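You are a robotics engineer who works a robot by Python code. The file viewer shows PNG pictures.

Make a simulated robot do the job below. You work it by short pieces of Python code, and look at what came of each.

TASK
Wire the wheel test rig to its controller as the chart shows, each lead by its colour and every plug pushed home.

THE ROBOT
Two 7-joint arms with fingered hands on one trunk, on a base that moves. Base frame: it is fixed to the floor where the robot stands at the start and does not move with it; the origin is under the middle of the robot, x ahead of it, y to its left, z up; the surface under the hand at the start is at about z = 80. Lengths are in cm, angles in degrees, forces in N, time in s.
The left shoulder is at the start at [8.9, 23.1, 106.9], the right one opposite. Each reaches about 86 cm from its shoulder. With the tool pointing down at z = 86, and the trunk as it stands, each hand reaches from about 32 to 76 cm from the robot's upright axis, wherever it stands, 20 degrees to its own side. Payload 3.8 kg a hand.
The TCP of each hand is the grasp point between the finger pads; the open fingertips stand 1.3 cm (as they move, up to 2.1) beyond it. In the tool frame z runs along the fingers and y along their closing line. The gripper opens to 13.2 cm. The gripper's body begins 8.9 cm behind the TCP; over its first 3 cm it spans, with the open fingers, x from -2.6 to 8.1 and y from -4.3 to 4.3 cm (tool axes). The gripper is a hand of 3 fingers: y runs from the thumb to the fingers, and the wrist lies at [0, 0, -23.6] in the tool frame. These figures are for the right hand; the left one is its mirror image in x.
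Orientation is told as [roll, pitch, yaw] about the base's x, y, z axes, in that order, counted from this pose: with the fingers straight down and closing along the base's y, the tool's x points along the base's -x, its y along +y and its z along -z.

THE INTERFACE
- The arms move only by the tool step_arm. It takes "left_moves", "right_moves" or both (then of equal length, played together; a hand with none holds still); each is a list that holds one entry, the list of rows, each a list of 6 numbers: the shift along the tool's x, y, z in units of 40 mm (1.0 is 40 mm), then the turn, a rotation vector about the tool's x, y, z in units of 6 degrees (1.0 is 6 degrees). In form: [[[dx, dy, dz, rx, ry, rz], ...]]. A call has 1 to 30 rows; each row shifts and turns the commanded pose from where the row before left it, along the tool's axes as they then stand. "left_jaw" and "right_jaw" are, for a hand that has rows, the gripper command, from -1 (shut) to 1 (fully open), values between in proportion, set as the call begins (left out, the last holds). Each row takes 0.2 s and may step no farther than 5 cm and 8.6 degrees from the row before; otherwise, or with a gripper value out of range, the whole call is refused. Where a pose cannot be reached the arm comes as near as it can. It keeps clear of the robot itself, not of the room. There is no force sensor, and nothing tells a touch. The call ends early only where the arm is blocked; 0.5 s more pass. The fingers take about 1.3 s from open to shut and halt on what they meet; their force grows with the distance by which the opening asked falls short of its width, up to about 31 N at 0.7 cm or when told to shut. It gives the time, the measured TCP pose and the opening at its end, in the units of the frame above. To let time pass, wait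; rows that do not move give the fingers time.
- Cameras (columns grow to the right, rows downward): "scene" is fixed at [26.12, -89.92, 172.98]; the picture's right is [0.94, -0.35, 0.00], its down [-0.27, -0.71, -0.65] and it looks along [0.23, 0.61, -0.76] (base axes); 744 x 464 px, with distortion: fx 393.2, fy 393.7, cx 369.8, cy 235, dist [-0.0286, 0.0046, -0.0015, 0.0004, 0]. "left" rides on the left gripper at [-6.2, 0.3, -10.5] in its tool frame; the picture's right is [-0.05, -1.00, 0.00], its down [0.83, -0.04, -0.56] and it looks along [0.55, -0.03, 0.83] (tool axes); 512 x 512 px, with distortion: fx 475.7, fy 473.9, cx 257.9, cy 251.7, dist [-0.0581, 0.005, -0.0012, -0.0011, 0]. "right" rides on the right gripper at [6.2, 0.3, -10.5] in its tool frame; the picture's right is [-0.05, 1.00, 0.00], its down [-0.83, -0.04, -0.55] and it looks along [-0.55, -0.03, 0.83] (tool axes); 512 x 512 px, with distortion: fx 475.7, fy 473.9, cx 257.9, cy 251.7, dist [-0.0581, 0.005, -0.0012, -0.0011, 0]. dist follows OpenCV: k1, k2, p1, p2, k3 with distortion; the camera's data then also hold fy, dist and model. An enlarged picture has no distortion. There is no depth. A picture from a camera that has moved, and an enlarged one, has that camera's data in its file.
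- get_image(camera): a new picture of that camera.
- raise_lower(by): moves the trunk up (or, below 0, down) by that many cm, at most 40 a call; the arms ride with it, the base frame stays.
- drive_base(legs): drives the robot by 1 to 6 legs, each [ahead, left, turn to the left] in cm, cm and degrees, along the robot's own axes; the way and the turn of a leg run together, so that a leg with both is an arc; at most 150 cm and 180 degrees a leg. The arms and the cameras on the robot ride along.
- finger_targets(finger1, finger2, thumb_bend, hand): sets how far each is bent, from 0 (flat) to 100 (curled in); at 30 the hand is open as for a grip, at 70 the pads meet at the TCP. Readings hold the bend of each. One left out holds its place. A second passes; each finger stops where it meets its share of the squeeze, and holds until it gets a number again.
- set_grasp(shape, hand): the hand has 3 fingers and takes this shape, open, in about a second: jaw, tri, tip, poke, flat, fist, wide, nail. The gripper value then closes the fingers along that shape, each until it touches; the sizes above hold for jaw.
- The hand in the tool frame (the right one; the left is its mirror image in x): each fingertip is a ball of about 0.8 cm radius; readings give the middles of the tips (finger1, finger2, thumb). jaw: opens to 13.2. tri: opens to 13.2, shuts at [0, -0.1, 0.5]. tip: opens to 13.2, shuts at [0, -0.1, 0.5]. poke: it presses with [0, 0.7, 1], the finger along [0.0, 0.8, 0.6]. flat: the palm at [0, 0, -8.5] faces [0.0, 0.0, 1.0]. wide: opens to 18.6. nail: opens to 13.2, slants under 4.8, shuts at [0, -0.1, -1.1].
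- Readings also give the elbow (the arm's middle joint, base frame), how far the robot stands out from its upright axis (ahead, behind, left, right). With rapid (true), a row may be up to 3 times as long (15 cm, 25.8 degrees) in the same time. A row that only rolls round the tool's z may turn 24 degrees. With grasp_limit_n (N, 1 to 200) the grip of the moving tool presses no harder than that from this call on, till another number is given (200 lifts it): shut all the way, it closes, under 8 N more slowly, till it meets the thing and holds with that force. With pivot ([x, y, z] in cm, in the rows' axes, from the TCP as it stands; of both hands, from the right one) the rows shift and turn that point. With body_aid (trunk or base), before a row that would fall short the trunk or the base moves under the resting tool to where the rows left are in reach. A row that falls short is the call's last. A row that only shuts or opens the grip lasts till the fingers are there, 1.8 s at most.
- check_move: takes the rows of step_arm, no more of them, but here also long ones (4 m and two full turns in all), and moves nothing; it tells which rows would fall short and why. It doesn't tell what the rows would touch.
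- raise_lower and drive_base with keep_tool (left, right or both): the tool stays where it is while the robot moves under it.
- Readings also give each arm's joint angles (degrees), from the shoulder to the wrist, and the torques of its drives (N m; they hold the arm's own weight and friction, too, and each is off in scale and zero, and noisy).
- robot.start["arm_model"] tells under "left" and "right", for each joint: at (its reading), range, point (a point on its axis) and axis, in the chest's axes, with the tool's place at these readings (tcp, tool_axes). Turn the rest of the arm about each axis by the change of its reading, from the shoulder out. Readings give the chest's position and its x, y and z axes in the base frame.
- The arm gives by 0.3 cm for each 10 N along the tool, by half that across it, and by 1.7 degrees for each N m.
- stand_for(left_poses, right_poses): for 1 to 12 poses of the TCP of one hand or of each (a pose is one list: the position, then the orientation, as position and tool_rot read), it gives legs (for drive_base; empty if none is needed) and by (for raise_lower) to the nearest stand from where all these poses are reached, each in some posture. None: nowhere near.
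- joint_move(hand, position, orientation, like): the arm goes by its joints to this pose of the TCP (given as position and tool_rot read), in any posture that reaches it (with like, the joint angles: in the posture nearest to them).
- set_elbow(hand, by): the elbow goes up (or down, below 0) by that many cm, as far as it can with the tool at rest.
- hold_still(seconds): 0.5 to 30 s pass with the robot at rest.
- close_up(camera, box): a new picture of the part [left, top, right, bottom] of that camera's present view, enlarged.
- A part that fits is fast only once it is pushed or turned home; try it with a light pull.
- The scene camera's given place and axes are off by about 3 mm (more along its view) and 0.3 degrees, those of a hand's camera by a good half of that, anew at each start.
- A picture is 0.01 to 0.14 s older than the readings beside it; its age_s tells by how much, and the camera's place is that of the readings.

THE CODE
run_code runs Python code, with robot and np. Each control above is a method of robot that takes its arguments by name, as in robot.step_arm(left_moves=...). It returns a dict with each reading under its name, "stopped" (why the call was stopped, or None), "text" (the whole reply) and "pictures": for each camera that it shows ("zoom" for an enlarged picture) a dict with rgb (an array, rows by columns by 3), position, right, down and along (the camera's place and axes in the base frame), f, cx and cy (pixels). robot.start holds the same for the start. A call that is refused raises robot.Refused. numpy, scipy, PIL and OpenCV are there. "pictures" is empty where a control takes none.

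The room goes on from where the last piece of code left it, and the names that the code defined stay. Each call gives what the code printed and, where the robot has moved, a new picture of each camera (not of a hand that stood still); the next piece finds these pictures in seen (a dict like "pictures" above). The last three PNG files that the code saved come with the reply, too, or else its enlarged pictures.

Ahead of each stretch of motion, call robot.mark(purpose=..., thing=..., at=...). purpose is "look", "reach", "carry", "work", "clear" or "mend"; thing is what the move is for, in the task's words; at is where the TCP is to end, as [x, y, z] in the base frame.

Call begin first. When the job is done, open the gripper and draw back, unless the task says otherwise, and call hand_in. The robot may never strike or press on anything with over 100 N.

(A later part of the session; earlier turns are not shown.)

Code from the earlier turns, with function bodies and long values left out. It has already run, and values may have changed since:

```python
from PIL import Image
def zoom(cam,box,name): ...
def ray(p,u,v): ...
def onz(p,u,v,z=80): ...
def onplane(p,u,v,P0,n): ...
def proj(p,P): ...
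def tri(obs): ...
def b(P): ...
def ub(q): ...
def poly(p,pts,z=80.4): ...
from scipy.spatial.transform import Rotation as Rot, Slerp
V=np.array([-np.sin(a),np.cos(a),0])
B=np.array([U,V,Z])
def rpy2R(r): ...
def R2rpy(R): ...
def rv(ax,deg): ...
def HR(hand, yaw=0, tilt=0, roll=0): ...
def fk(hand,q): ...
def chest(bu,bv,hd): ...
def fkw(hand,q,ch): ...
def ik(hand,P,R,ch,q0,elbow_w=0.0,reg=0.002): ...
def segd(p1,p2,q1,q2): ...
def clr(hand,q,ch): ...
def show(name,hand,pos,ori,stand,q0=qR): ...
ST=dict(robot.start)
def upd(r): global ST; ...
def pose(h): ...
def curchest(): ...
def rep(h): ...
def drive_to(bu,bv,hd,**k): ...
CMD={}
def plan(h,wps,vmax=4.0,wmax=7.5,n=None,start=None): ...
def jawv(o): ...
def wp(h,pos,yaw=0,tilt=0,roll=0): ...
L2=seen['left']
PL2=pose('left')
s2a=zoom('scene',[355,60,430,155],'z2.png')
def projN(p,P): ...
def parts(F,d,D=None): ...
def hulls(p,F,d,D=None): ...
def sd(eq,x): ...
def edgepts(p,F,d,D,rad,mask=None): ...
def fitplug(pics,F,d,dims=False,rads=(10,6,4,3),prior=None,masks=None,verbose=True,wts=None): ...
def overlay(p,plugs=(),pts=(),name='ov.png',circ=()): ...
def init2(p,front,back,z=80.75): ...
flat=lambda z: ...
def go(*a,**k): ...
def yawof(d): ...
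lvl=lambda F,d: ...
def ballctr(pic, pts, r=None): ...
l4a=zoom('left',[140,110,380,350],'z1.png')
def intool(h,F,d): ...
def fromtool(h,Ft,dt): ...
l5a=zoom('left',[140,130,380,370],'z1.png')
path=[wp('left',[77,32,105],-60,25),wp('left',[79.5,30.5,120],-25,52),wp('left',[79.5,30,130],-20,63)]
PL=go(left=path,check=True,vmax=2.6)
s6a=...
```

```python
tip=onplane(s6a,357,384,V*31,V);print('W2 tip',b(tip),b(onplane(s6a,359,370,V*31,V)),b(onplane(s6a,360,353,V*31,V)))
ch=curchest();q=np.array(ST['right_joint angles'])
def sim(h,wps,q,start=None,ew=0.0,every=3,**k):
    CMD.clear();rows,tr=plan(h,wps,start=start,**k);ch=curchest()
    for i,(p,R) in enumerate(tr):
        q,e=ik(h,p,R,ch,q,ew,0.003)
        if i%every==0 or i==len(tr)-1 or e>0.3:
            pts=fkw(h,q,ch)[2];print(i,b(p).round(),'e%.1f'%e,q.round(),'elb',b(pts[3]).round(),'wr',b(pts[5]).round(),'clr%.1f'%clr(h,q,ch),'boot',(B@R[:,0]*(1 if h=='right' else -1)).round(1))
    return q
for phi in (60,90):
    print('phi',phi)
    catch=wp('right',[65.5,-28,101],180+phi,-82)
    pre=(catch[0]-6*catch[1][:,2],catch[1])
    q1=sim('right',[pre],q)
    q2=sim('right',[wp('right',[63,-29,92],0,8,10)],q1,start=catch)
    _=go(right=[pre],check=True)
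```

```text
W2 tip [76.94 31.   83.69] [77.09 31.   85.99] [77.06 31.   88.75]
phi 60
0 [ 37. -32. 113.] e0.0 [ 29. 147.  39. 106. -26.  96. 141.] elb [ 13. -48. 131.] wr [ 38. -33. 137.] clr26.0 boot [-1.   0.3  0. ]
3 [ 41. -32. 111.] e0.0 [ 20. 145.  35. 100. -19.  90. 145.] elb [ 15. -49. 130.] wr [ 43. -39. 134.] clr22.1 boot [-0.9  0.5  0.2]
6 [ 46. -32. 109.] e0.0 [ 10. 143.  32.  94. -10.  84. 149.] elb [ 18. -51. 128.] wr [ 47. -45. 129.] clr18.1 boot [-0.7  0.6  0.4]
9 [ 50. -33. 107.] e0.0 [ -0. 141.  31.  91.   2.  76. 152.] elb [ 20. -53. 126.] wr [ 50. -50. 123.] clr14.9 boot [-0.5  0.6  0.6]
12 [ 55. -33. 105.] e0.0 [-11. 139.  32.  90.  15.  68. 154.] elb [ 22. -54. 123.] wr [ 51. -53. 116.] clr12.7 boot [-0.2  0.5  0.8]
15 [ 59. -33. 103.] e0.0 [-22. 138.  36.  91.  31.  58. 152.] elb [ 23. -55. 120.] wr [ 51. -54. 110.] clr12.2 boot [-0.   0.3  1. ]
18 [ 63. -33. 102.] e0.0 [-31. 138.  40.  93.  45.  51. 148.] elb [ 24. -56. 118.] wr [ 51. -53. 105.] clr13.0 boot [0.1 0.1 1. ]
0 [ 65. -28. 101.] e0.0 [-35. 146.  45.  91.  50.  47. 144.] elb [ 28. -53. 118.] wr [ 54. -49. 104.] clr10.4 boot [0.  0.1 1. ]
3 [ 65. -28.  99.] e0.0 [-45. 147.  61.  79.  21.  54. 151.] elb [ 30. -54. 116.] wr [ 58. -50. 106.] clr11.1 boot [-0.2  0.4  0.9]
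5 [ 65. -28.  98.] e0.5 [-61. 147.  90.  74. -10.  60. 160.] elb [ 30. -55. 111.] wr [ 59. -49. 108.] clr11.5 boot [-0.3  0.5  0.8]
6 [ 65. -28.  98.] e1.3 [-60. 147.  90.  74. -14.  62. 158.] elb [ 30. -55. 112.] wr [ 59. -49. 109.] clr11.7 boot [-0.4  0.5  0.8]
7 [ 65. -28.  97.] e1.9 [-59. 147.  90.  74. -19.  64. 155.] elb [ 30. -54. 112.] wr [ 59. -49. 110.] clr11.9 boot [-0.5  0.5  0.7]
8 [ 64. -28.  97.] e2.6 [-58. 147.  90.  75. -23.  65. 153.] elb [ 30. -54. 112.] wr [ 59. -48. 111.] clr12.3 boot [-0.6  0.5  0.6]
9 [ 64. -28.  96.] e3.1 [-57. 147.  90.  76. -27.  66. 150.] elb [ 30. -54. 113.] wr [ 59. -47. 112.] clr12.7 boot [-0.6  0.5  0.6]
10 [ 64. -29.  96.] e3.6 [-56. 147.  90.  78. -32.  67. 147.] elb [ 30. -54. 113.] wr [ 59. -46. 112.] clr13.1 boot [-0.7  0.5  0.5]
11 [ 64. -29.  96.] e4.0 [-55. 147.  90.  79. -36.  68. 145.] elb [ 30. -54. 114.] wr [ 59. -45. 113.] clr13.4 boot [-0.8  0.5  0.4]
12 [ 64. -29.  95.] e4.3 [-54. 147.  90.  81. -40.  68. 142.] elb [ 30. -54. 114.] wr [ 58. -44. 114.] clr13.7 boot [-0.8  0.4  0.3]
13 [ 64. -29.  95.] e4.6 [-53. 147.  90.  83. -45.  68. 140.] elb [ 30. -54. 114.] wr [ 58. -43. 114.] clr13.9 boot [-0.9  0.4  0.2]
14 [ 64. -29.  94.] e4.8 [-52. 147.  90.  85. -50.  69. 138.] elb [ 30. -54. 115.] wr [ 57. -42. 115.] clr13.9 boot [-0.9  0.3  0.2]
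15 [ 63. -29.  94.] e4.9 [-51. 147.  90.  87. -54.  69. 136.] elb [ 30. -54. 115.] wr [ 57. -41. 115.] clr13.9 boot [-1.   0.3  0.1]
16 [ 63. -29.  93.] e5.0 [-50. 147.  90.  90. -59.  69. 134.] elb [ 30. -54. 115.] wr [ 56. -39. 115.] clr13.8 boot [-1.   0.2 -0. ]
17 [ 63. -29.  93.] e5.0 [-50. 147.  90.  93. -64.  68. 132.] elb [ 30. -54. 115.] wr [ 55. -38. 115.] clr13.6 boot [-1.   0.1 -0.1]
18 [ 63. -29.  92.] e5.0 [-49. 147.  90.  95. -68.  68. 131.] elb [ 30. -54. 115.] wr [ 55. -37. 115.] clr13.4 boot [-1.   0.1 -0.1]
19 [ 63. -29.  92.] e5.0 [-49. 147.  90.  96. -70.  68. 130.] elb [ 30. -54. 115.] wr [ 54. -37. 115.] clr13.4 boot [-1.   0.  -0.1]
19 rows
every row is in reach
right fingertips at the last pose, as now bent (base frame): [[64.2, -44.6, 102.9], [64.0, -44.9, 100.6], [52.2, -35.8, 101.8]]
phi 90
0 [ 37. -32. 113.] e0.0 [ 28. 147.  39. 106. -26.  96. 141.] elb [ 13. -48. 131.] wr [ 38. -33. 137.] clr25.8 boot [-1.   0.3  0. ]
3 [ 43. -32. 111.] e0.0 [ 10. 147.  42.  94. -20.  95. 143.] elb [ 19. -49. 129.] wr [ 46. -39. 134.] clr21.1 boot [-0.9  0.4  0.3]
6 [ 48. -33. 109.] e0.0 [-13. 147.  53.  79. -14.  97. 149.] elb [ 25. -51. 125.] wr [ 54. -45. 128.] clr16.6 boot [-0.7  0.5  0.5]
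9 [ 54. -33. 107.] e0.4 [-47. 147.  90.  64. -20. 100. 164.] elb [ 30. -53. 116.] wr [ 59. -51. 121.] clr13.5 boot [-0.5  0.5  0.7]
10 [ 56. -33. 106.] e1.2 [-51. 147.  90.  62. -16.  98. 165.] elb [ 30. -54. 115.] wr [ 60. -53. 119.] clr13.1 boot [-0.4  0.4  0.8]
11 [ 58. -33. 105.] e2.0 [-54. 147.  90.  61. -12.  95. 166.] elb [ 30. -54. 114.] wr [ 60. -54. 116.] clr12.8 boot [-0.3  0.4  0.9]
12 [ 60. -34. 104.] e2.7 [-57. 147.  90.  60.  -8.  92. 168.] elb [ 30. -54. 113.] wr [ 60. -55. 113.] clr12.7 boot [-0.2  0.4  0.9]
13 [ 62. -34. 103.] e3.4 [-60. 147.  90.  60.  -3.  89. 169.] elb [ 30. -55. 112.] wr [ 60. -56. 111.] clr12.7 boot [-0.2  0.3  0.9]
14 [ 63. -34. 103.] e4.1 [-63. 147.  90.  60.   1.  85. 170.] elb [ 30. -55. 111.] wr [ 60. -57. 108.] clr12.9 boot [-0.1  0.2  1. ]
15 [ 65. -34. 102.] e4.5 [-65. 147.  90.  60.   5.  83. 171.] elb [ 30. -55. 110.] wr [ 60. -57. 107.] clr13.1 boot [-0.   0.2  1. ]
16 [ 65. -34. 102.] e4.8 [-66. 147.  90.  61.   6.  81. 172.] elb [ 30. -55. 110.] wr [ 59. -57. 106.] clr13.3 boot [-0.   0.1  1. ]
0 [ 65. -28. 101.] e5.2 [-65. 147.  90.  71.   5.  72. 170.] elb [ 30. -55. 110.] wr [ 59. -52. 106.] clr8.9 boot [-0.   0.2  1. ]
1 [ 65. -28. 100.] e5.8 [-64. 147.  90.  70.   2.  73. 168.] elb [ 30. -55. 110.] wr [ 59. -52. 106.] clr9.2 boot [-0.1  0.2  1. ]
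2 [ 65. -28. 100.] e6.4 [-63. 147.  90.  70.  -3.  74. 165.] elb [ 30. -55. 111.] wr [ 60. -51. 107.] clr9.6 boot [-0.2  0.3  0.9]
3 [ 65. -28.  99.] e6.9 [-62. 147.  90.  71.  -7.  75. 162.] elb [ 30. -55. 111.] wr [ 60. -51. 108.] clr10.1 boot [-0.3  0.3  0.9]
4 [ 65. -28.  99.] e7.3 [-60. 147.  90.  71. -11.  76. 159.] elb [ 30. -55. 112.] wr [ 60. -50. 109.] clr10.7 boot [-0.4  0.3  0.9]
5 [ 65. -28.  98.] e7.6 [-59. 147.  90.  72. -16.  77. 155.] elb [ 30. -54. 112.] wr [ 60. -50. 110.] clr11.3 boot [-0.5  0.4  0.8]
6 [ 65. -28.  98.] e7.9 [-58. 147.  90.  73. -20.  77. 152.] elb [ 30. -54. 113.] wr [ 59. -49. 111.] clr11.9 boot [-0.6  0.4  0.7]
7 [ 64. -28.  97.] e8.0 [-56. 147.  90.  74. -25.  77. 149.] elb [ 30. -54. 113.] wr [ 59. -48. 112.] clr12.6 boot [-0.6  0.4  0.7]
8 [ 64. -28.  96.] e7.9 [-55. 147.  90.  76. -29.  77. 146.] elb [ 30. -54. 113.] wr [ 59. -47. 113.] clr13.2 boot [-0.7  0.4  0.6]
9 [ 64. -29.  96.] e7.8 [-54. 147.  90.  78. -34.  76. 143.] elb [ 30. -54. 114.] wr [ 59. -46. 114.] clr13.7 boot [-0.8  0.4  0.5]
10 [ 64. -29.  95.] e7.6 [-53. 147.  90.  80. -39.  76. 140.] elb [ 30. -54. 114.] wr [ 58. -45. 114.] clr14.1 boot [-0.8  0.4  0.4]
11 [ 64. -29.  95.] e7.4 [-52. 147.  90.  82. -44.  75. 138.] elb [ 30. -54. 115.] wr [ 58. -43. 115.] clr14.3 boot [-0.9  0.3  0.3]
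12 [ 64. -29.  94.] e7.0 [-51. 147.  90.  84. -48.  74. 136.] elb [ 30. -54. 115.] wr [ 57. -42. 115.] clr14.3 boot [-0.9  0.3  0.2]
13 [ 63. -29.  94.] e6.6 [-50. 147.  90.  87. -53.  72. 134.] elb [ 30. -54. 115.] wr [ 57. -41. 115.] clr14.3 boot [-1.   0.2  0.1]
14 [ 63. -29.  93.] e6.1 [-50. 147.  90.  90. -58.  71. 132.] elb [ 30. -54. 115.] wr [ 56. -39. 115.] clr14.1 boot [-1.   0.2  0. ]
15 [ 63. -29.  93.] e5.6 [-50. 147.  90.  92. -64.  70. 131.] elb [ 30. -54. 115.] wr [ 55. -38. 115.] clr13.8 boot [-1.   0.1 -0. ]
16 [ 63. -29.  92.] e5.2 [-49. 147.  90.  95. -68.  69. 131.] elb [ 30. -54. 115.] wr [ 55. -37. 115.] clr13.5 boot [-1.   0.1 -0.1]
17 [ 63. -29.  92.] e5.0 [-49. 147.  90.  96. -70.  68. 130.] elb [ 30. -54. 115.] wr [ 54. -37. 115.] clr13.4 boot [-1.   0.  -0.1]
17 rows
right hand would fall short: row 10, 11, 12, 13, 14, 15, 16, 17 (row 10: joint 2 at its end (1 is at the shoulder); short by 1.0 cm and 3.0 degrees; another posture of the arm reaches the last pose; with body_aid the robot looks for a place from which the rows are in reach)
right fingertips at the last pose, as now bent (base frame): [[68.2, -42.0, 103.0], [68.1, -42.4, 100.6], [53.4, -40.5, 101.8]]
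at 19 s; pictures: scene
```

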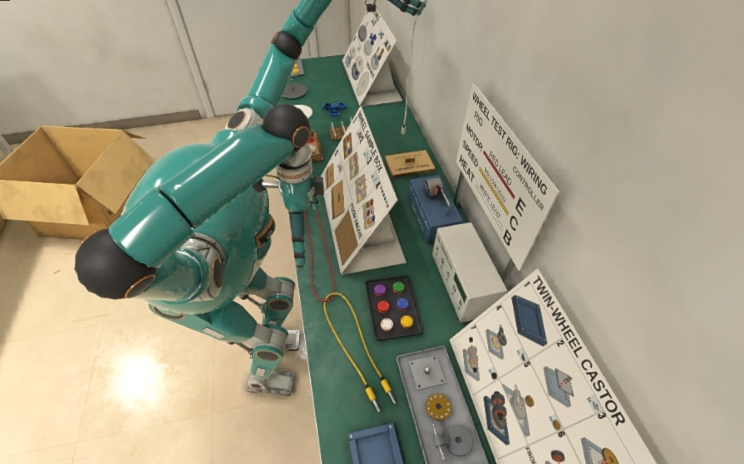

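```python
for phi in (30,45,60):
  catch=wp('right',[65.5,-28,99],180+phi,-82)
  pre=(catch[0]-7*catch[1][:,2],catch[1])
  for q0 in ([140,95,-140,90,50,50,150],[100,90,-100,90,60,50,160],[60,70,-60,90,-100,-50,-20],[110,90,-110,90,-120,-50,-30]):
    q1,e=ik('right',*pre,ch,np.array(q0,float),0,0.003)
    print(phi,q1.round(),'e%.2f'%e,b(fkw('right',q1,ch)[2][3]).round())
catch=wp('right',[65.5,-28,99],225,-82)
pre=(catch[0]-7*catch[1][:,2],catch[1])
for q0 in ([140,95,-140,90,50,50,150],[110,90,-110,90,-120,-50,-30]):
    q1,e=ik('right',*pre,ch,np.array(q0,float),0,0.003)
    q2=sim('right',[wp('right',[63,-29,92],0,8,10),wp('right',[66,-27.2,83.2],0,8,10)],q1,start=catch)
```

```text
30 [ 159.   91. -147.  135.  128.   29.   61.] e0.01 [ 20. -59. 119.]
30 [ 66.  93. -39. 136.  10. -17. 172.] e0.01 [ 17. -63. 106.]
30 [ 119.   99. -100.  137.  -32.  -20. -143.] e0.02 [ 18. -62. 113.]
30 [ 159.   91. -147.  135.  -52.  -29. -119.] e0.01 [ 20. -59. 119.]
45 [ 144.   94. -130.  120.   60.   24.  124.] e0.00 [ 20. -60. 116.]
45 [112.  98. -93. 121.  42.  17. 140.] e0.00 [ 18. -62. 112.]
45 [  94.   97.  -72.  121. -152.  -14.  -26.] e0.01 [ 18. -62. 110.]
45 [ 122.   97. -105.  121. -132.  -18.  -46.] e0.00 [ 19. -62. 114.]
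60 [ 145.   84. -137.  101.   41.   48.  144.] e0.00 [ 25. -58. 118.]
60 [ 120.   90. -104.  102.   22.   41.  159.] e0.00 [ 23. -61. 113.]
60 [ 111.   90.  -91.  102. -164.  -40.  -16.] e0.01 [ 22. -61. 111.]
60 [ 129.   89. -115.  102. -152.  -43.  -26.] e0.00 [ 23. -60. 115.]
0 [ 65. -28.  99.] e0.0 [ 136.   82. -122.  115.   75.   22.  111.] elb [ 26. -58. 117.] wr [ 49. -45. 103.] clr11.5 boot [0.1 0.1 1. ]
3 [ 64. -28.  99.] e0.0 [ 148.   77. -137.  106.   48.   34.  126.] elb [ 28. -56. 120.] wr [ 52. -48. 105.] clr11.4 boot [-0.1  0.4  0.9]
6 [ 64. -29.  98.] e0.0 [ 154.   70. -143.   97.   32.   45.  127.] elb [ 30. -53. 123.] wr [ 55. -49. 108.] clr11.5 boot [-0.3  0.5  0.8]
9 [ 63. -29.  98.] e0.0 [ 157.   64. -146.   90.   20.   53.  123.] elb [ 31. -51. 124.] wr [ 58. -48. 111.] clr12.0 boot [-0.5  0.6  0.6]
12 [ 63. -29.  97.] e0.0 [ 159.   58. -147.   86.    9.   56.  117.] elb [ 33. -48. 126.] wr [ 60. -45. 114.] clr12.6 boot [-0.8  0.5  0.4]
15 [ 63. -29.  95.] e0.0 [ 162.   52. -147.   85.   -2.   56.  110.] elb [ 34. -45. 127.] wr [ 61. -41. 116.] clr12.6 boot [-0.9  0.4  0.1]
18 [ 63. -29.  93.] e0.0 [ 164.   47. -147.   89.  -15.   50.  106.] elb [ 34. -42. 129.] wr [ 61. -36. 116.] clr11.4 boot [-1.   0.2 -0.1]
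21 [ 64. -28.  88.] e0.0 [ 160.   42. -146.   91.  -23.   42.  105.] elb [ 37. -40. 127.] wr [ 61. -32. 111.] clr10.3 boot [-1.   0.  -0.1]
23 [ 66. -27.  83.] e0.0 [ 154.   38. -145.   87.  -23.   38.  105.] elb [ 40. -39. 124.] wr [ 63. -31. 106.] clr10.4 boot [-1.   0.  -0.1]
0 [ 65. -28.  99.] e0.0 [ 115.   85.  -95.  115. -125.  -13.  -54.] elb [ 25. -60. 112.] wr [ 49. -45. 103.] clr11.5 boot [0.1 0.1 1. ]
3 [ 64. -28.  99.] e0.0 [ 134.   82. -116.  107. -152.  -28.  -39.] elb [ 27. -58. 116.] wr [ 52. -48. 105.] clr11.4 boot [-0.1  0.4  0.9]
6 [ 64. -29.  98.] e0.0 [ 144.   76. -127.   97. -164.  -41.  -41.] elb [ 29. -56. 119.] wr [ 55. -49. 108.] clr11.5 boot [-0.3  0.5  0.8]
9 [ 63. -29.  98.] e0.0 [ 155.   65. -142.   90. -164.  -52.  -54.] elb [ 31. -51. 124.] wr [ 58. -48. 111.] clr12.0 boot [-0.5  0.6  0.6]
11 [ 63. -29.  97.] e1.0 [ 157.   58. -147.   85. -164.  -56.  -63.] elb [ 33. -48. 125.] wr [ 60. -46. 113.] clr12.5 boot [-0.7  0.6  0.4]
12 [ 63. -29.  97.] e2.7 [ 156.   55. -147.   82. -164.  -58.  -68.] elb [ 34. -47. 125.] wr [ 62. -45. 112.] clr12.7 boot [-0.8  0.5  0.4]
13 [ 63. -29.  96.] e4.4 [ 155.   53. -147.   80. -164.  -59.  -73.] elb [ 36. -46. 125.] wr [ 63. -44. 112.] clr12.9 boot [-0.8  0.5  0.3]
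14 [ 63. -29.  96.] e6.2 [ 154.   50. -147.   78. -164.  -59.  -78.] elb [ 36. -45. 124.] wr [ 63. -43. 112.] clr13.1 boot [-0.9  0.5  0.2]
15 [ 63. -29.  95.] e8.0 [ 154.   49. -147.   78. -164.  -58.  -83.] elb [ 37. -44. 124.] wr [ 64. -42. 111.] clr13.2 boot [-0.9  0.4  0.1]
16 [ 63. -29.  95.] e9.8 [ 154.   47. -147.   79. -164.  -55.  -89.] elb [ 37. -44. 124.] wr [ 64. -41. 111.] clr13.2 boot [-0.9  0.3  0.1]
17 [ 63. -29.  94.] e11.5 [ 154.   47. -147.   82. -164.  -50.  -95.] elb [ 38. -43. 124.] wr [ 63. -39. 110.] clr13.1 boot [-1.   0.3  0. ]
18 [ 63. -29.  93.] e13.2 [ 155.   47. -147.   87. -164.  -42. -102.] elb [ 37. -43. 125.] wr [ 62. -38. 108.] clr12.7 boot [-1.   0.2 -0.1]
19 [ 63. -29.  93.] e14.5 [ 156.   47. -147.   95. -164.  -30. -110.] elb [ 37. -43. 125.] wr [ 60. -36. 107.] clr12.3 boot [-1.   0.1 -0.1]
20 [ 63. -29.  91.] e15.0 [ 156.   47. -147.  100. -164.  -21. -116.] elb [ 37. -43. 125.] wr [ 58. -35. 105.] clr12.4 boot [-1.   0.  -0.1]
21 [ 64. -28.  88.] e13.4 [ 153.   46. -147.  100. -164.  -18. -117.] elb [ 38. -43. 124.] wr [ 58. -35. 103.] clr13.6 boot [-1.   0.  -0.1]
22 [ 65. -28.  85.] e12.0 [ 150.   43. -147.   98. -164.  -16. -117.] elb [ 39. -42. 122.] wr [ 58. -34. 101.] clr14.5 boot [-1.   0.  -0.1]
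23 [ 66. -27.  83.] e11.5 [ 149.   42. -147.   96. -164.  -16. -117.] elb [ 40. -42. 122.] wr [ 59. -34. 100.] clr14.8 boot [-1.   0.  -0.1]
at 19 s; pictures: none, as the robot has not moved
```

```python
catch=wp('right',[65.5,-28,99],230,-82)
pre=(catch[0]-9*catch[1][:,2],catch[1])
qa=np.array(ST['right_joint angles'])
qb,e=ik('right',*pre,ch,np.array([140,92,-128,115,50,30,135.]),0,0.003);print(qb.round(),e,b(pre[0]))
for t in np.linspace(0,1,11):
    p_,R_,pts=fkw('right',qa+(qb-qa)*t,ch);print(round(t,1),b(p_).round(),b(pts[5]).round(),b(pts[3]).round(),(B@R_[:,2]).round(1))
def shaped(h,wps,T=1.33,vmax=3.2,wmax=6):
    CMD.clear();rows,tr=plan(h,wps,vmax,wmax);p0,R0_=pose(h)
    Ps=np.array([p0]+[t[0] for t in tr]);Rs=Rot.from_matrix(np.array([R0_]+[t[1] for t in tr]));n=len(tr);m=T/0.2
    sl=Slerp(np.arange(n+1),Rs);out=[];p,R=p0,R0_
    for k in range(1,int(np.ceil(n+m))+1):
        s=np.clip(k-np.linspace(0,m,41),0,n)
        pn=np.array([np.interp(s,np.arange(n+1),Ps[:,i]).mean() for i in range(3)]);Rn=sl(s.mean()).as_matrix()
        out.append([float(x) for x in np.r_[R.T@(pn-p)/4,np.degrees(Rot.from_matrix(R.T@Rn).as_rotvec())/6]]);p,R=pn,Rn
    return out
lpath=[wp('left',[70,15,139],-30,70),wp('left',[67.5,-5,141],-40,74),wp('left',[66.8,-29.2,140.5],-48,76)]
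lrows=shaped('left',lpath,vmax=3.6);print(len(lrows));print(robot.check_move(left_moves=[lrows[:30]])['text'])
for i in range(4):
    g=robot.close_up(camera='scene',box=[385,115,425,150]);print(g['time_s'] if 'time_s' in g else g['text'][:100])
    Image.fromarray(g['pictures']['zoom']['rgb']).save('z%d.png'%(i%2))
```

```text
[ 144.   96. -132.  115.   41.   31.  141.] 0.0009103655597870057 [ 59.77 -34.83 100.25]
0.0 [ 37. -32. 114.] [ 37. -32. 137.] [ 12. -48. 131.] [ 0.  0. -1.]
0.1 [ 37. -34. 114.] [ 36. -40. 137.] [  9. -51. 129.] [ 0.1  0.3 -1. ]
0.2 [ 38. -35. 114.] [ 35. -47. 135.] [  6. -53. 127.] [ 0.2  0.5 -0.9]
0.3 [ 40. -36. 115.] [ 34. -53. 131.] [  5. -56. 124.] [ 0.2  0.7 -0.7]
0.4 [ 42. -37. 116.] [ 35. -57. 127.] [  5. -58. 120.] [ 0.3  0.8 -0.5]
0.5 [ 45. -38. 116.] [ 36. -59. 122.] [  6. -60. 118.] [ 0.4  0.9 -0.3]
0.6 [ 48. -38. 115.] [ 38. -60. 117.] [  8. -61. 115.] [ 0.4  0.9 -0.1]
0.7 [ 52. -38. 113.] [ 41. -59. 112.] [ 11. -62. 114.] [0.5 0.9 0. ]
0.8 [ 55. -37. 109.] [ 43. -57. 108.] [ 14. -62. 114.] [0.5 0.8 0. ]
0.9 [ 58. -35. 105.] [ 44. -54. 106.] [ 17. -61. 115.] [ 0.6  0.8 -0. ]
1.0 [ 60. -35. 100.] [ 45. -53. 104.] [ 19. -61. 116.] [ 0.6  0.8 -0.1]
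27
every row is in reach
left fingertips at the last pose, as now bent (base frame): [[61.6, -38.0, 139.4], [61.9, -38.5, 141.7], [63.4, -36.9, 140.6]]
13.13 times; it has an f, cx and cy of its own
13.13 times; it has an f, cx and cy of its own
13.13 times; it has an f, cx and cy of its own
13.13 times; it has an f, cx and cy of its own
at 19 s; pictures: scene, z0.png, z1.png
```

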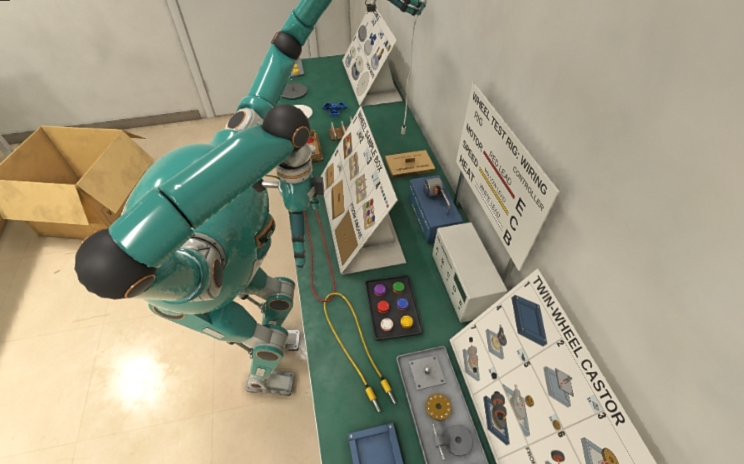

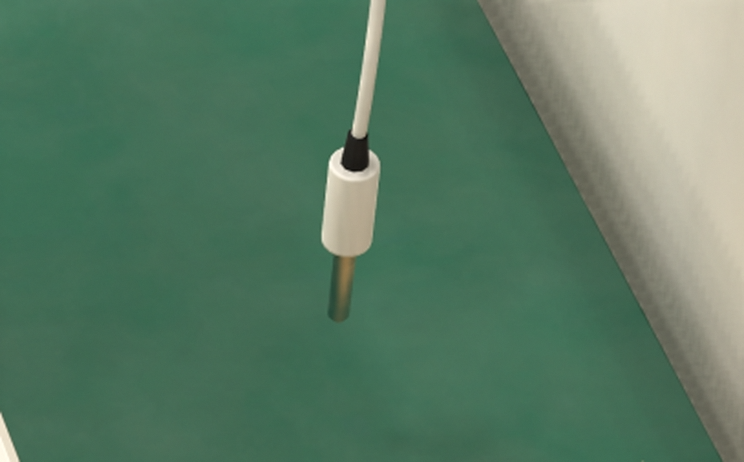

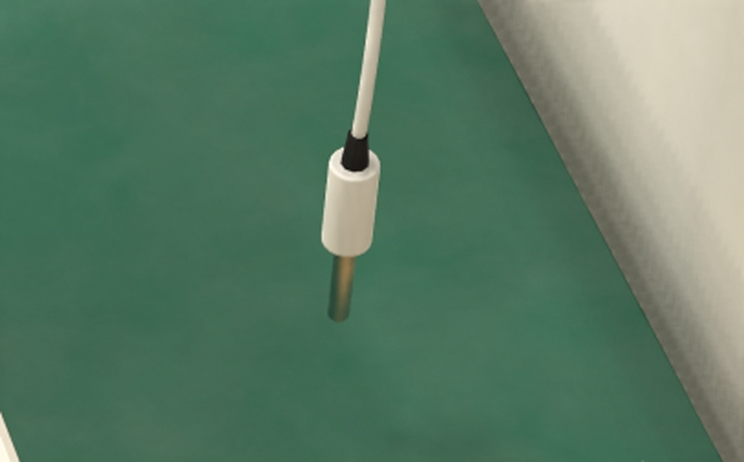

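```python
robot.mark(purpose='carry',thing='white lead',at=lpath[-1][0].tolist())
r=upd(robot.step_arm(left_moves=[lrows]));rep('left')
robot.mark(purpose='reach',thing='white lead, free plug',at=catch[0].tolist())
r=upd(robot.joint_move(hand='right',position=pre[0].tolist(),orientation=R2rpy(pre[1]).tolist(),like=qb.tolist()));rep('right');rep('left')
```

```text
left tcp [ 66.6  -29.16 140.51] z [ 0.64 -0.73 -0.24] x [ 0.16 -0.18  0.97] open 0.01 q [ 156.   44.  -62.   70. -106.   65.  129.] elbow [ 50.1  11.3 127.7] clr 23.6 t 24.7
right tcp [ 59.81 -34.88 100.25] z [ 0.63  0.76 -0.14] x [0.09 0.11 0.99] open 13.19 q [ 138.   97. -125.  115.   38.   31.  144.] elbow [ 18.4 -61.  115.5] clr 15.0 t 30.2
left tcp [ 66.64 -29.12 140.49] z [ 0.64 -0.73 -0.24] x [ 0.16 -0.18  0.97] open 0.01 q [ 155.   44.  -62.   71. -106.   65.  130.] elbow [ 49.9  11.7 128.2] clr 23.6 t 30.2
at 30 s; pictures: scene, right, left
```

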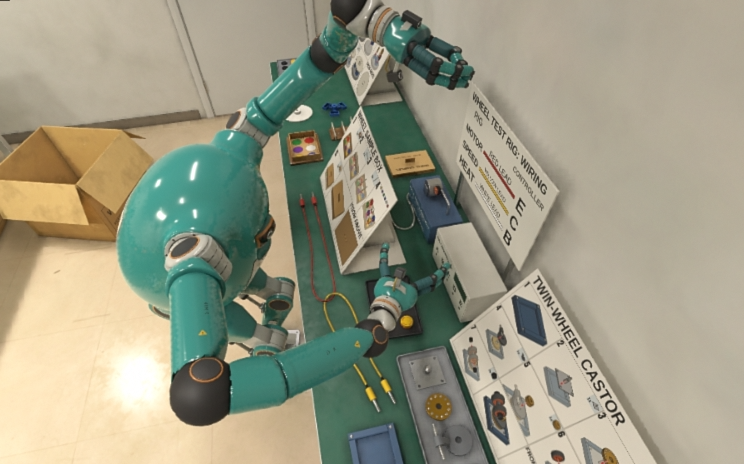

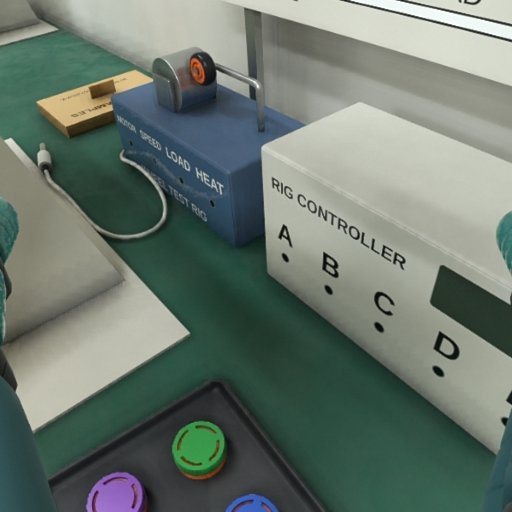

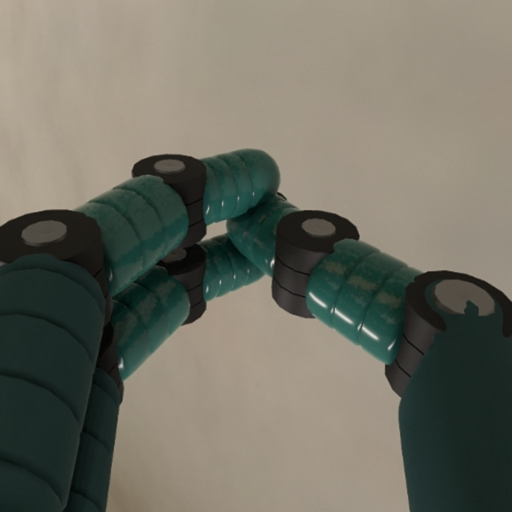

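```python
R7=seen['right'];S7=seen['scene']
r7a=zoom('right',[10,90,230,270],'z1.png')
s7a=zoom('scene',[375,165,455,250],'z2.png')
r7b=zoom('right',[105,120,175,190],'z3.png')
print(ST['left_fingertips'],ST['left_bend'])
```

```text
[[-1.17, 0.34, 0.44], [1.22, 0.28, 0.38], [0.01, 0.02, 0.3]] [72.0, 72.0, 70.0]
at 33 s; pictures: z1.png, z2.png, z3.png
```

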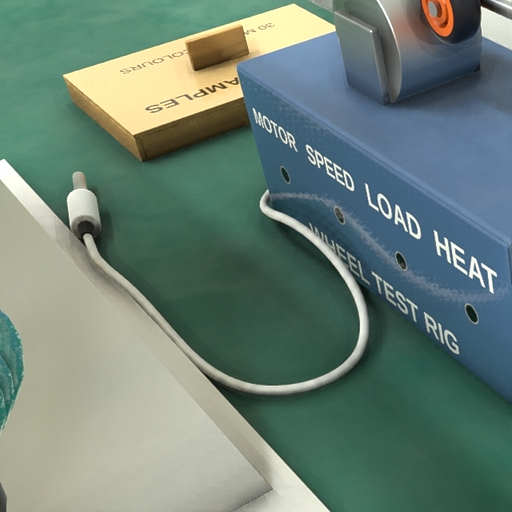

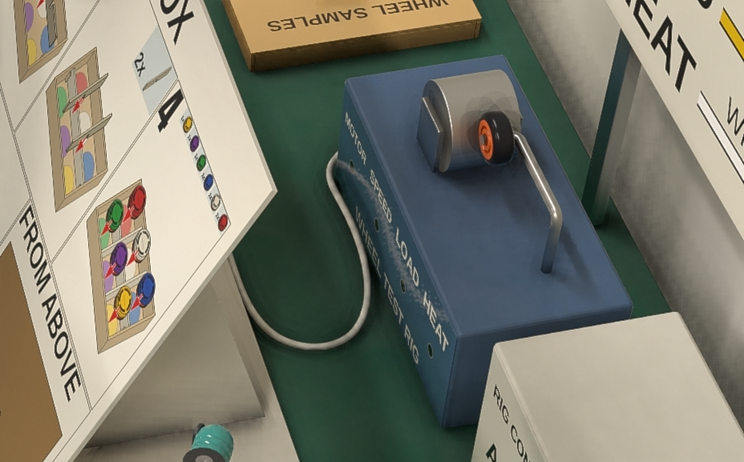

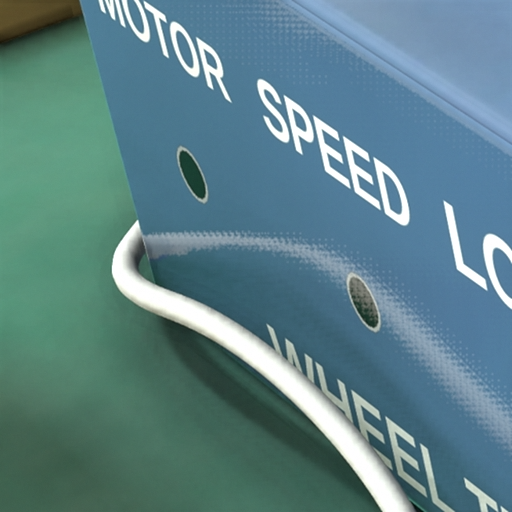

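```python
def toolpic(pic,h):
    # picture with nominal camera in the tool frame
    q=dict(pic);q.pop('_g',None);s=-1 if h=='left' else 1
    q['position']=CAMT[h][0];q['right'],q['down'],q['along']=CAMT[h][1];return q
CAMT={}
for h in('left','right'):
    P_=robot.start['pictures'][h];p_=np.array(robot.start[h+'_position']);R_=rpy2R(robot.start[h+'_tool_rot'])
    CAMT[h]=(R_.T@(P_['position']-p_),[R_.T@P_[k] for k in('right','down','along')]);print(h,CAMT[h])
for nm,pic,fr,bk,tp,be in [('l4a',l4a,(245,357),(232,165),(255,503),(227,88)),('l5a',l5a,(245,316),(232,122),(255,463),(226,45))]:
    T=toolpic(pic,'left')
    for z in (0.5,0.8,1.1,1.4):
        A=onz(T,*tp,z);E_=onz(T,*be,z);F_=onz(T,*fr,z)
        w=np.linalg.norm(onz(T,194,fr[1]-8,z)-onz(T,294,fr[1]-8,z))
        print(nm,z,'tip',A,'front',F_,'bootend',E_,'len %.2f w %.2f'%(np.linalg.norm(A-E_),w))
print('Wa',[b(onz(r7a,*q,80.85)) for q in [(78,175),(82,197),(87,224),(90,237)]])
print('cord',[b(onz(r7a,*q,80.4))[:2] for q in [(100,262),(150,315),(220,378),(270,390),(330,378),(363,330),(350,280),(310,232),(265,207)]])
for n,q1,q2 in [('MOTOR',(286,175),(351,172)),('SPEED',(339,215),(376,225)),('LOAD',(402,261),(403,286)),('HEAT',(472,313),(430,351))]:
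    X,e=tri([(r7a,*q1),(s7a,*q2)]);print(n,b(X),e)
print('lid corner',b(onz(r7a,142,161,80.15)),b(onz(s7a,251,70,80.15)),'plate corner',b(onz(r7a,2,159,80.4)),'gusset',b(onz(r7a,273,490,80.4)))
```

```text
left (array([ -6.04,   0.21, -10.48]), [array([-0.05, -1.  ,  0.  ]), array([ 0.83, -0.04, -0.56]), array([ 0.56, -0.03,  0.83])])
right (array([  6.24,   0.29, -10.31]), [array([-0.05,  1.  ,  0.  ]), array([-0.83, -0.04, -0.56]), array([-0.55, -0.03,  0.83])])
l4a 0.5 tip [ 4.97 -0.41  0.5 ] front [ 2.21 -0.13  0.5 ] bootend [-1.65  0.27  0.5 ] len 6.66 w 1.36
l4a 0.8 tip [ 5.27 -0.43  0.8 ] front [ 2.43 -0.14  0.8 ] bootend [-1.53  0.27  0.8 ] len 6.84 w 1.40
l4a 1.1 tip [ 5.57 -0.45  1.1 ] front [ 2.66 -0.14  1.1 ] bootend [-1.41  0.27  1.1 ] len 7.02 w 1.43
l4a 1.4 tip [ 5.88 -0.46  1.4 ] front [ 2.88 -0.15  1.4 ] bootend [-1.29  0.27  1.4 ] len 7.21 w 1.47
l5a 0.5 tip [ 5.03 -0.42  0.5 ] front [ 2.24 -0.13  0.5 ] bootend [-1.65  0.28  0.5 ] len 6.72 w 1.36
l5a 0.8 tip [ 5.33 -0.43  0.8 ] front [ 2.47 -0.14  0.8 ] bootend [-1.53  0.28  0.8 ] len 6.90 w 1.40
l5a 1.1 tip [ 5.64 -0.45  1.1 ] front [ 2.69 -0.15  1.1 ] bootend [-1.41  0.28  1.1 ] len 7.09 w 1.44
l5a 1.4 tip [ 5.94 -0.47  1.4 ] front [ 2.92 -0.16  1.4 ] bootend [-1.29  0.29  1.4 ] len 7.27 w 1.47
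Wa [array([65.98, 14.91, 80.85]), array([65.24, 12.42, 80.85]), array([64.4 ,  9.57, 80.85]), array([64.04,  8.25, 80.85])]
cord [array([63.68,  6.49]), array([63.64,  0.6 ]), array([63.92, -5.76]), array([65.08, -7.91]), array([67.27, -8.93]), array([70.01, -7.05]), array([71.62, -3.33]), array([72.38,  1.68]), array([71.93,  5.45])]
MOTOR [71.79  1.01 84.01] [0.15, 0.15]
SPEED [72.04 -3.15 83.57] [0.16, 0.16]
LOAD [72.1  -8.06 83.42] [0.15, 0.15]
HEAT [ 72.   -13.13  83.44] [0.15, 0.15]
lid corner [69.53 15.36 80.15] [69.97 15.43 80.15] plate corner [63.75 20.86 80.4 ] gusset [ 62.39 -13.17  80.4 ]
at 33 s; pictures: none, as the robot has not moved
```

```python
CAMT['left']=(np.array([-6.2,0.33,-10.5]),CAMT['left'][1]);CAMT['right']=(np.array([6.2,0.33,-10.5]),CAMT['right'][1])
path=[wp('left',[70,-8,124],-22,42),wp('left',[74,8.5,108],-2,12),wp('left',[75,10,100],0,4)]
PL=go(left=path,check=True)
if 'every row is in reach' in robot.check_move(left_moves=[PL['left'][0]])['text']:
    robot.mark(purpose='mend',thing='white lead plug',at=path[-1][0].tolist())
    r=upd(robot.set_grasp(shape='nail',hand='left'));print(ST['left_fingertips'],ST['left_opening'])
    r=go(left=path,lj=2.6)
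    print(ST['left_fingertips'],ST['left_bend'],ST['left_shape'])
```

```text
17 rows
every row is in reach
left fingertips at the last pose, as now bent (base frame): [[74.4, 0.4, 99.6], [76.7, 0.1, 99.8], [75.6, 0.6, 99.9]]
[[-1.17, 6.66, 0.81], [1.13, 7.11, 0.71], [-0.08, -6.9, 0.7]] 13.2
left tcp [75.12 10.09 99.98] z [ 0.07 -0.   -1.  ] x [1.   0.   0.07] open 2.56 q [129.  78. -79.  82. -77. 100. 139.] elbow [ 52.7  30.4 116.1] clr 12.2 t 39.5
   err [ 0.12  0.09 -0.02] [-0.3   0.1   0.18]
[[-1.17, 2.09, -1.1], [1.11, 2.15, -1.13], [0.04, -2.3, -1.19]] [68.0, 67.0, 52.0] nail
at 40 s; pictures: scene, left
```

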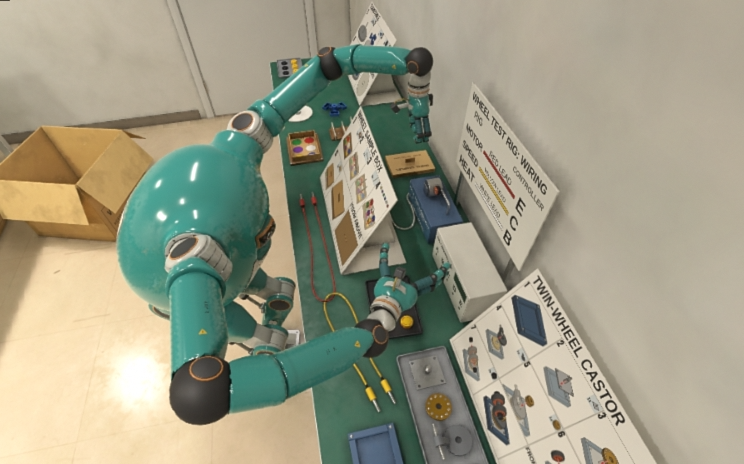

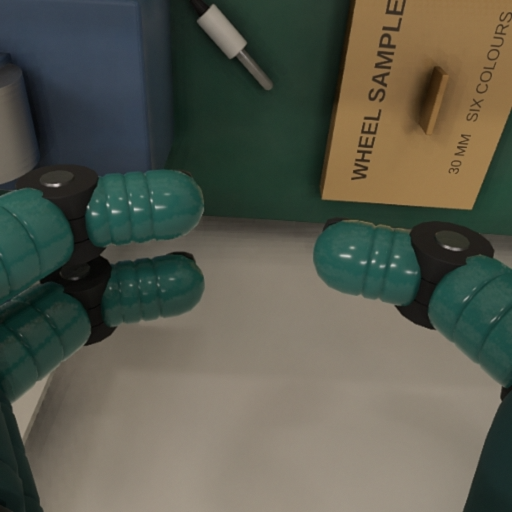

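```python
L8=seen['left'];P8=pose('left')
l8a=zoom('left',[170,0,290,120],'z1.png')
l8b=zoom('left',[60,120,460,380],'z2.png')
s8a=zoom('scene',[390,95,450,150],'z3.png')
F,d=init2(L8,(236,47),(208,17),80.85);Wb=fitplug([l8a],F,d,prior=flat(80.85));fitplug([l8a],F,d,prior=lvl)
print('lid',b(onz(L8,323,198,81.8)),b(onz(L8,356,2,81.8)),'rig',b(onz(L8,170,150,80.15)),b(onz(L8,172,2,80.15)),b(onz(L8,148,150,87.8)),b(onz(L8,137,2,87.8)))
T=toolpic(L8,'left')
for n,q,x in [('f1 dist joint cap',(57,178),-2.15),('f2 dist joint cap',(76,271),0.25),('th joint cap',(451,241),-1.05),('th nail',(328,221),0),('f2 nail',(190,255),1.15)]:
    print(n,onplane(T,*q,[x,0,0],np.array([1.,0,0])))
```

```text
F [75.65  8.54 80.85] d [0.724, 0.69, -0.001] yaw 43.6 pitch -0.1 med 0.75 n 108 
F [75.69  8.52 80.64] d [0.724, 0.69, 0.0] yaw 43.6 pitch 0.0 med 0.61 n 109 
lid [84.91 14.77 81.8 ] [72.5  14.91 81.8 ] rig [82.7   4.11 80.15] [73.37  4.72 80.15] [79.03  4.39 87.8 ] [72.09  4.47 87.8 ]
f1 dist joint cap [-2.15  3.99 -2.19]
f2 dist joint cap [ 0.25  4.08 -1.96]
th joint cap [-1.05 -4.04 -2.07]
th nail [ 0.   -1.84  0.38]
f2 nail [1.15 1.8  0.19]
at 40 s; pictures: z1.png, z2.png, z3.png
```

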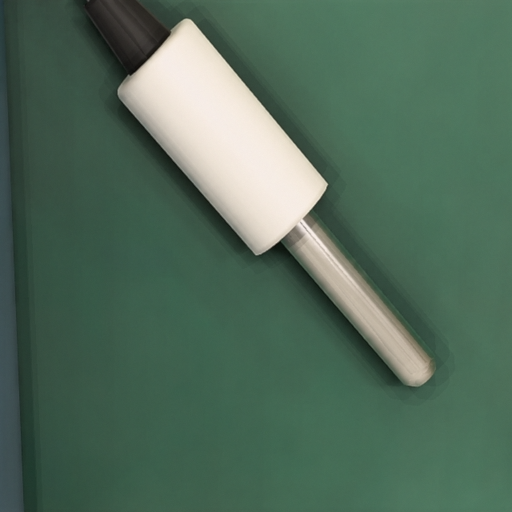

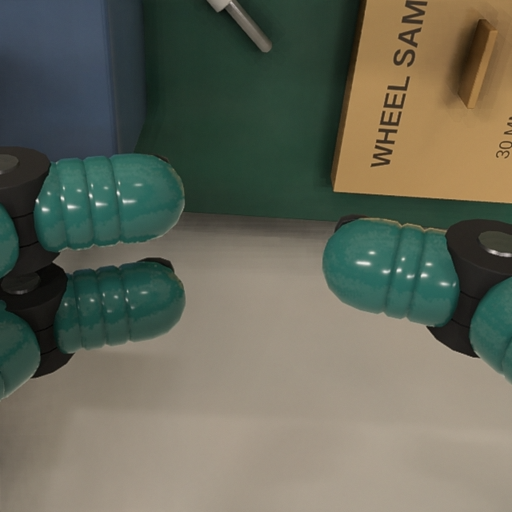

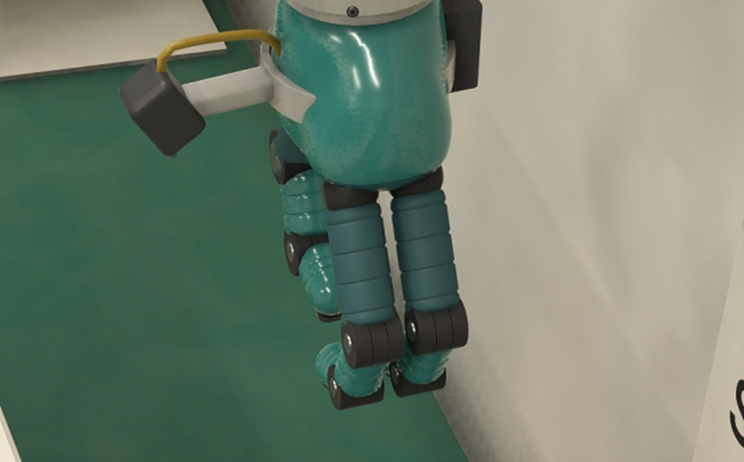

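```python
def jt(pic,P,q,x,off=(0,0)):
    p,R=P;return R.T@(onplane(pic,q[0]-off[0],q[1]-off[1],p+x*R[:,0],R[:,0])-p)
print('jaw 2.9')
for n,q,x in [('f knuckle',(306,208),2.2),('f distal',(320,246),2.1),('t knuckle',(439,187),1.15),('t distal',(411,223),1.0)]: print(n,jt(s2a,PL2,q,x,(3,-6)))
T2=toolpic(L2,'left')
for n,q,x in [('f distal',(87,164),-2.1),('t distal',(406,232),-1.0)]: print(n,onplane(T2,*q,[x,0,0],np.array([1.,0,0])))
print('jaw closed on plug')
for n,q,x in [('f distal',(130,165),-2.1),('t distal',(353,227),-1.0),('f knuckle',(8,235),-2.2),('t knuckle',(490,300),-1.15)]: print(n,onplane(T2,*q,[x,0,0],np.array([1.,0,0])))
print('nail 2.6')
for n,q,x in [('f knuckle',(351,340),-2.2),('f distal',(335,392),-2.1),('t knuckle',(277,165),-1.15),('t distal',(292,255),-1.0)]: print(n,jt(s8a,P8,q,x,(3,-7)))
for n,q in [('f knuckle',(351,340)),('f distal',(335,392)),('t knuckle',(277,165)),('t distal',(292,255))]:
    o,d=ray(s8a,q[0]-3,q[1]+7);p,R=P8;o=R.T@(o-p);d=R.T@d
    print(n,[ (o+d*(z-o[2])/d[2]).round(1).tolist() for z in ((-4,-4.5,-5) if 'knu' in n else (-2,))])
print('rig top FL corner',[b(x) if i==0 else x for i,x in enumerate(tri([(r7a,237,64),(s7a,345,81)]))])
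print('motor',[b(x) if i==0 else x for i,x in enumerate(tri([(r7a,387,103),(s7a,440,174)]))])
print('motor top (L8)',b(onz(L8,8,65,92)),b(onz(L8,38,160,92)))
l8c=zoom('left',[0,0,200,200],'z1.png')
```

```text
jaw 2.9
f knuckle [ 2.2   4.92 -4.51]
f distal [ 2.1   3.81 -1.23]
t knuckle [ 1.15 -5.17 -4.54]
t distal [ 1.   -3.26 -1.71]
f distal [-2.1   3.67 -1.37]
t distal [-1.   -3.17 -1.7 ]
jaw closed on plug
f distal [-2.1   2.78 -1.33]
t distal [-1.   -2.01 -1.59]
f knuckle [-2.2   3.98 -4.36]
t knuckle [-1.15 -4.   -4.16]
nail 2.6
f knuckle [-2.2   7.19 -6.03]
f distal [-2.1   5.36 -2.53]
t knuckle [-1.15 -4.59 -5.39]
t distal [-1.   -3.13 -2.43]
f knuckle [[-1.3, 4.6, -4.0], [-1.5, 5.2, -4.5], [-1.7, 5.9, -5.0]]
f distal [[-1.9, 4.7, -2.0]]
t knuckle [[-0.5, -6.6, -4.0], [-0.7, -5.9, -4.5], [-1.0, -5.2, -5.0]]
t distal [[-0.8, -3.7, -2.0]]
rig top FL corner [array([72.2 ,  4.52, 88.11]), [0.12, 0.12]]
motor [array([74.93, -4.24, 88.15]), [0.32, 0.32]]
motor top (L8) [73.71  0.35 92.  ] [77.67  0.64 92.  ]
at 40 s; pictures: z1.png
```

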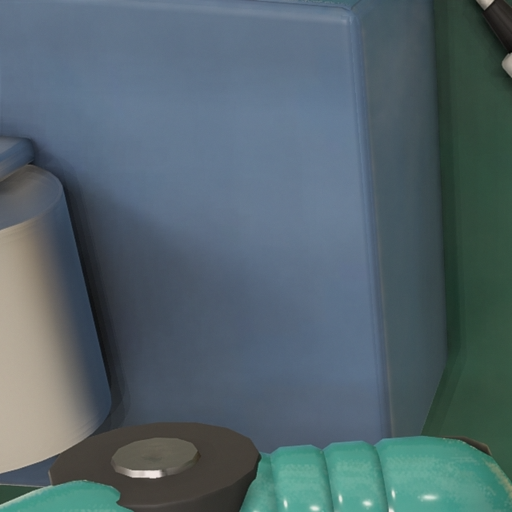

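```python
qL=np.array(ST['left_joint angles']);ch=curchest()
for nm,pos,yw in [('pin',[77.1,9.9,80.2],55),('pin',[77.1,9.9,80.2],48),('rel',[72.3,13,80.5],55),('body',[70.3,10.2,80.2],55),('body',[71.3,10.2,80.2],60),('heat',[67.3,-12.8,82.6],0)]:
    for ew in (0,0.02):
        q,e=ik('left',*wp('left',pos,yw),ch,qL,ew,0.003 if ew==0 else 0.001);print(nm,yw,ew,'e%.2f'%e,q.round(),b(fkw('left',q,ch)[2][3]).round(),'clr %.1f'%clr('left',q,ch))
_=go(left=[wp('left',[77.1,9.9,92],52),wp('left',[77.1,9.9,83],52)],check=True)
```

```text
pin 55 0 e1.26 [ 144.   59. -147.   76.  -39.   56.  172.] [ 55.  21. 119.] clr 8.0
pin 55 0.02 e1.26 [ 144.   59. -147.   76.  -39.   56.  172.] [ 55.  21. 119.] clr 8.0
pin 48 0 e0.01 [ 144.   62. -143.   79.  -46.   55.  172.] [ 55.  22. 119.] clr 7.6
pin 48 0.02 e0.01 [ 145.   60. -147.   79.  -43.   54.  170.] [ 55.  22. 120.] clr 7.9
rel 55 0 e3.23 [ 147.   69. -147.   85.  -45.   56.  172.] [ 53.  26. 120.] clr 7.0
rel 55 0.02 e3.23 [ 147.   69. -147.   85.  -45.   56.  172.] [ 53.  26. 120.] clr 7.0
body 55 0 e4.69 [ 147.   67. -147.   87.  -42.   55.  172.] [ 53.  25. 120.] clr 6.9
body 55 0.02 e4.69 [ 147.   67. -147.   87.  -42.   55.  172.] [ 53.  25. 120.] clr 6.9
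body 60 0 e5.44 [ 145.   65. -147.   82.  -39.   56.  172.] [ 54.  24. 119.] clr 7.2
body 60 0.02 e5.44 [ 145.   65. -147.   82.  -39.   56.  172.] [ 54.  24. 119.] clr 7.2
heat 0 0 e0.00 [119.  48. -83.  85. -83.  84. 168.] [ 58.  16. 109.] clr 2.0
heat 0 0.02 e0.01 [ 156.   31. -147.   85.  -26.   48.  141.] [ 51.   5. 124.] clr 5.5
12 rows
left hand would fall short: row 10 (row 10: joint 3, 7 at its end (1 is at the shoulder); short by 1.2 cm and 1.0 degrees; another posture of the arm reaches the last pose; with body_aid the robot looks for a place from which the rows are in reach)
left fingertips at the last pose, as now bent (base frame): [[78.3, -2.2, 84.2], [80.0, -0.5, 84.2], [76.1, 1.7, 84.3]]
at 40 s; pictures: scene
```

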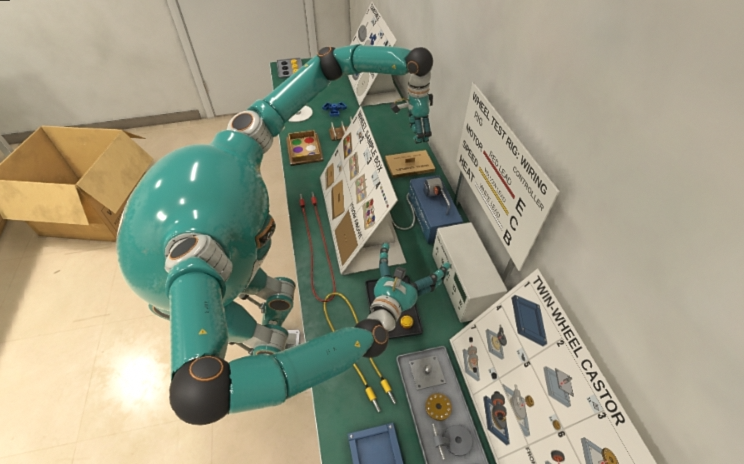

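```python
qR=np.array(ST['right_joint angles'])
for st in [(11,-17,-15),(11,-22,-15),(12,-17,0),(12,-22,-5)]:
    ch=chest(*st);print(st)
    for nm,pos,yw in [('pin',[77.1,9.9,80.2],52),('body',[70.3,10.2,80.2],55),('body',[70.3,10.2,80.2],62),('heat',[67.3,-12.8,82.6],0)]:
        q,e=ik('left',*wp('left',pos,yw),ch,qL,0.02,0.001);print('  ',nm,yw,'e%.2f'%e,q.round(),b(fkw('left',q,ch)[2][3]).round(),'clr %.1f'%clr('left',q,ch))
    for nm,w in [('catch50',wp('right',[65.5,-28,99],230,-82)),('catch65',wp('right',[65.5,-28,99],245,-82)),('B',wp('right',[67,-27.2,82],0,5,10))]:
        q,e=ik('right',*w,ch,qR,0.005,0.002);print('  ',nm,'e%.2f'%e,q.round(),b(fkw('right',q,ch)[2][3]).round(),'clr %.1f'%clr('right',q,ch))
```

```text
(11, -17, -15)
   pin 52 e0.01 [ 144.   74. -147.   79.  -50.   57.  164.] [ 52.  18. 118.] clr 6.5
   body 55 e2.21 [ 150.   85. -147.   92.  -59.   58.  172.] [ 49.  23. 118.] clr 4.4
   body 62 e3.87 [ 147.   84. -147.   87.  -53.   59.  172.] [ 49.  22. 118.] clr 4.8
   heat 0 e0.01 [ 157.   51. -147.  100.  -45.   47.  145.] [ 52.   5. 125.] clr 5.8
   catch50 e0.00 [ 157.   54. -146.  117.  111.   44.   94.] [ 35. -58. 125.] clr 11.5
   catch65 e0.00 [ 145.   61. -133.  105.   70.   39.  124.] [ 35. -62. 120.] clr 11.5
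   B e0.00 [ 154.   20. -145.   77.  -10.   42.  108.] [ 42. -41. 122.] clr 11.3
(11, -22, -15)
   pin 52 e0.01 [ 143.   79. -147.   76.  -50.   59.  158.] [ 51.  15. 117.] clr 5.8
   body 55 e0.66 [ 151.   93. -147.   93.  -65.   61.  172.] [ 46.  21. 117.] clr 3.1
   body 62 e2.34 [ 149.   91. -147.   89.  -60.   61.  172.] [ 47.  20. 117.] clr 3.6
   heat 0 e0.01 [ 157.   60. -147.  104.  -52.   49.  145.] [ 52.   5. 125.] clr 5.7
   catch50 e0.00 [ 159.   44. -146.  118.  122.   49.   91.] [ 37. -58. 126.] clr 11.5
   catch65 e0.00 [ 146.   54. -131.  106.   81.   37.  115.] [ 37. -64. 121.] clr 11.5
   B e0.00 [ 155.   14. -144.   72.   -8.   43.  111.] [ 42. -42. 121.] clr 11.3
(12, -17, 0)
   pin 52 e0.02 [ 140.   47. -147.   63.  -31.   59.  155.] [ 51.  14. 117.] clr 5.6
   body 55 e0.01 [ 148.   57. -147.   86.  -44.   51.  170.] [ 47.  19. 121.] clr 4.3
   body 62 e1.18 [ 147.   56. -147.   83.  -41.   52.  172.] [ 48.  18. 120.] clr 4.6
   heat 0 e0.01 [ 157.   26. -147.   84.  -22.   48.  127.] [ 48.   1. 124.] clr 5.0
   catch50 e0.00 [ 157.   88. -147.  133.  116.   30.   72.] [ 36. -66. 120.] clr 11.5
   catch65 e0.00 [ 153.   87. -143.  120.   66.   31.  118.] [ 37. -66. 119.] clr 11.5
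   B e0.00 [ 157.   43. -147.   99.  -32.   33.  126.] [ 47. -45. 125.] clr 11.4
(12, -22, -5)
   pin 52 e0.02 [ 140.   61. -147.   68.  -39.   58.  153.] [ 51.  13. 118.] clr 5.8
   body 55 e0.01 [ 148.   73. -147.   89.  -54.   54.  169.] [ 46.  18. 120.] clr 3.8
   body 62 e1.01 [ 147.   72. -147.   86.  -51.   55.  172.] [ 47.  18. 120.] clr 4.1
   heat 0 e0.01 [ 157.   42. -147.   95.  -37.   46.  134.] [ 49.   2. 125.] clr 5.4
   catch50 e0.00 [ 158.   64. -147.  129.  127.   44.   75.] [ 40. -63. 125.] clr 11.5
   catch65 e0.00 [ 152.   69. -141.  118.   87.   36.  105.] [ 40. -65. 122.] clr 11.5
   B e0.00 [ 158.   27. -147.   89.  -15.   35.  118.] [ 46. -43. 125.] clr 11.4
at 40 s; pictures: none, as the robot has not moved
```

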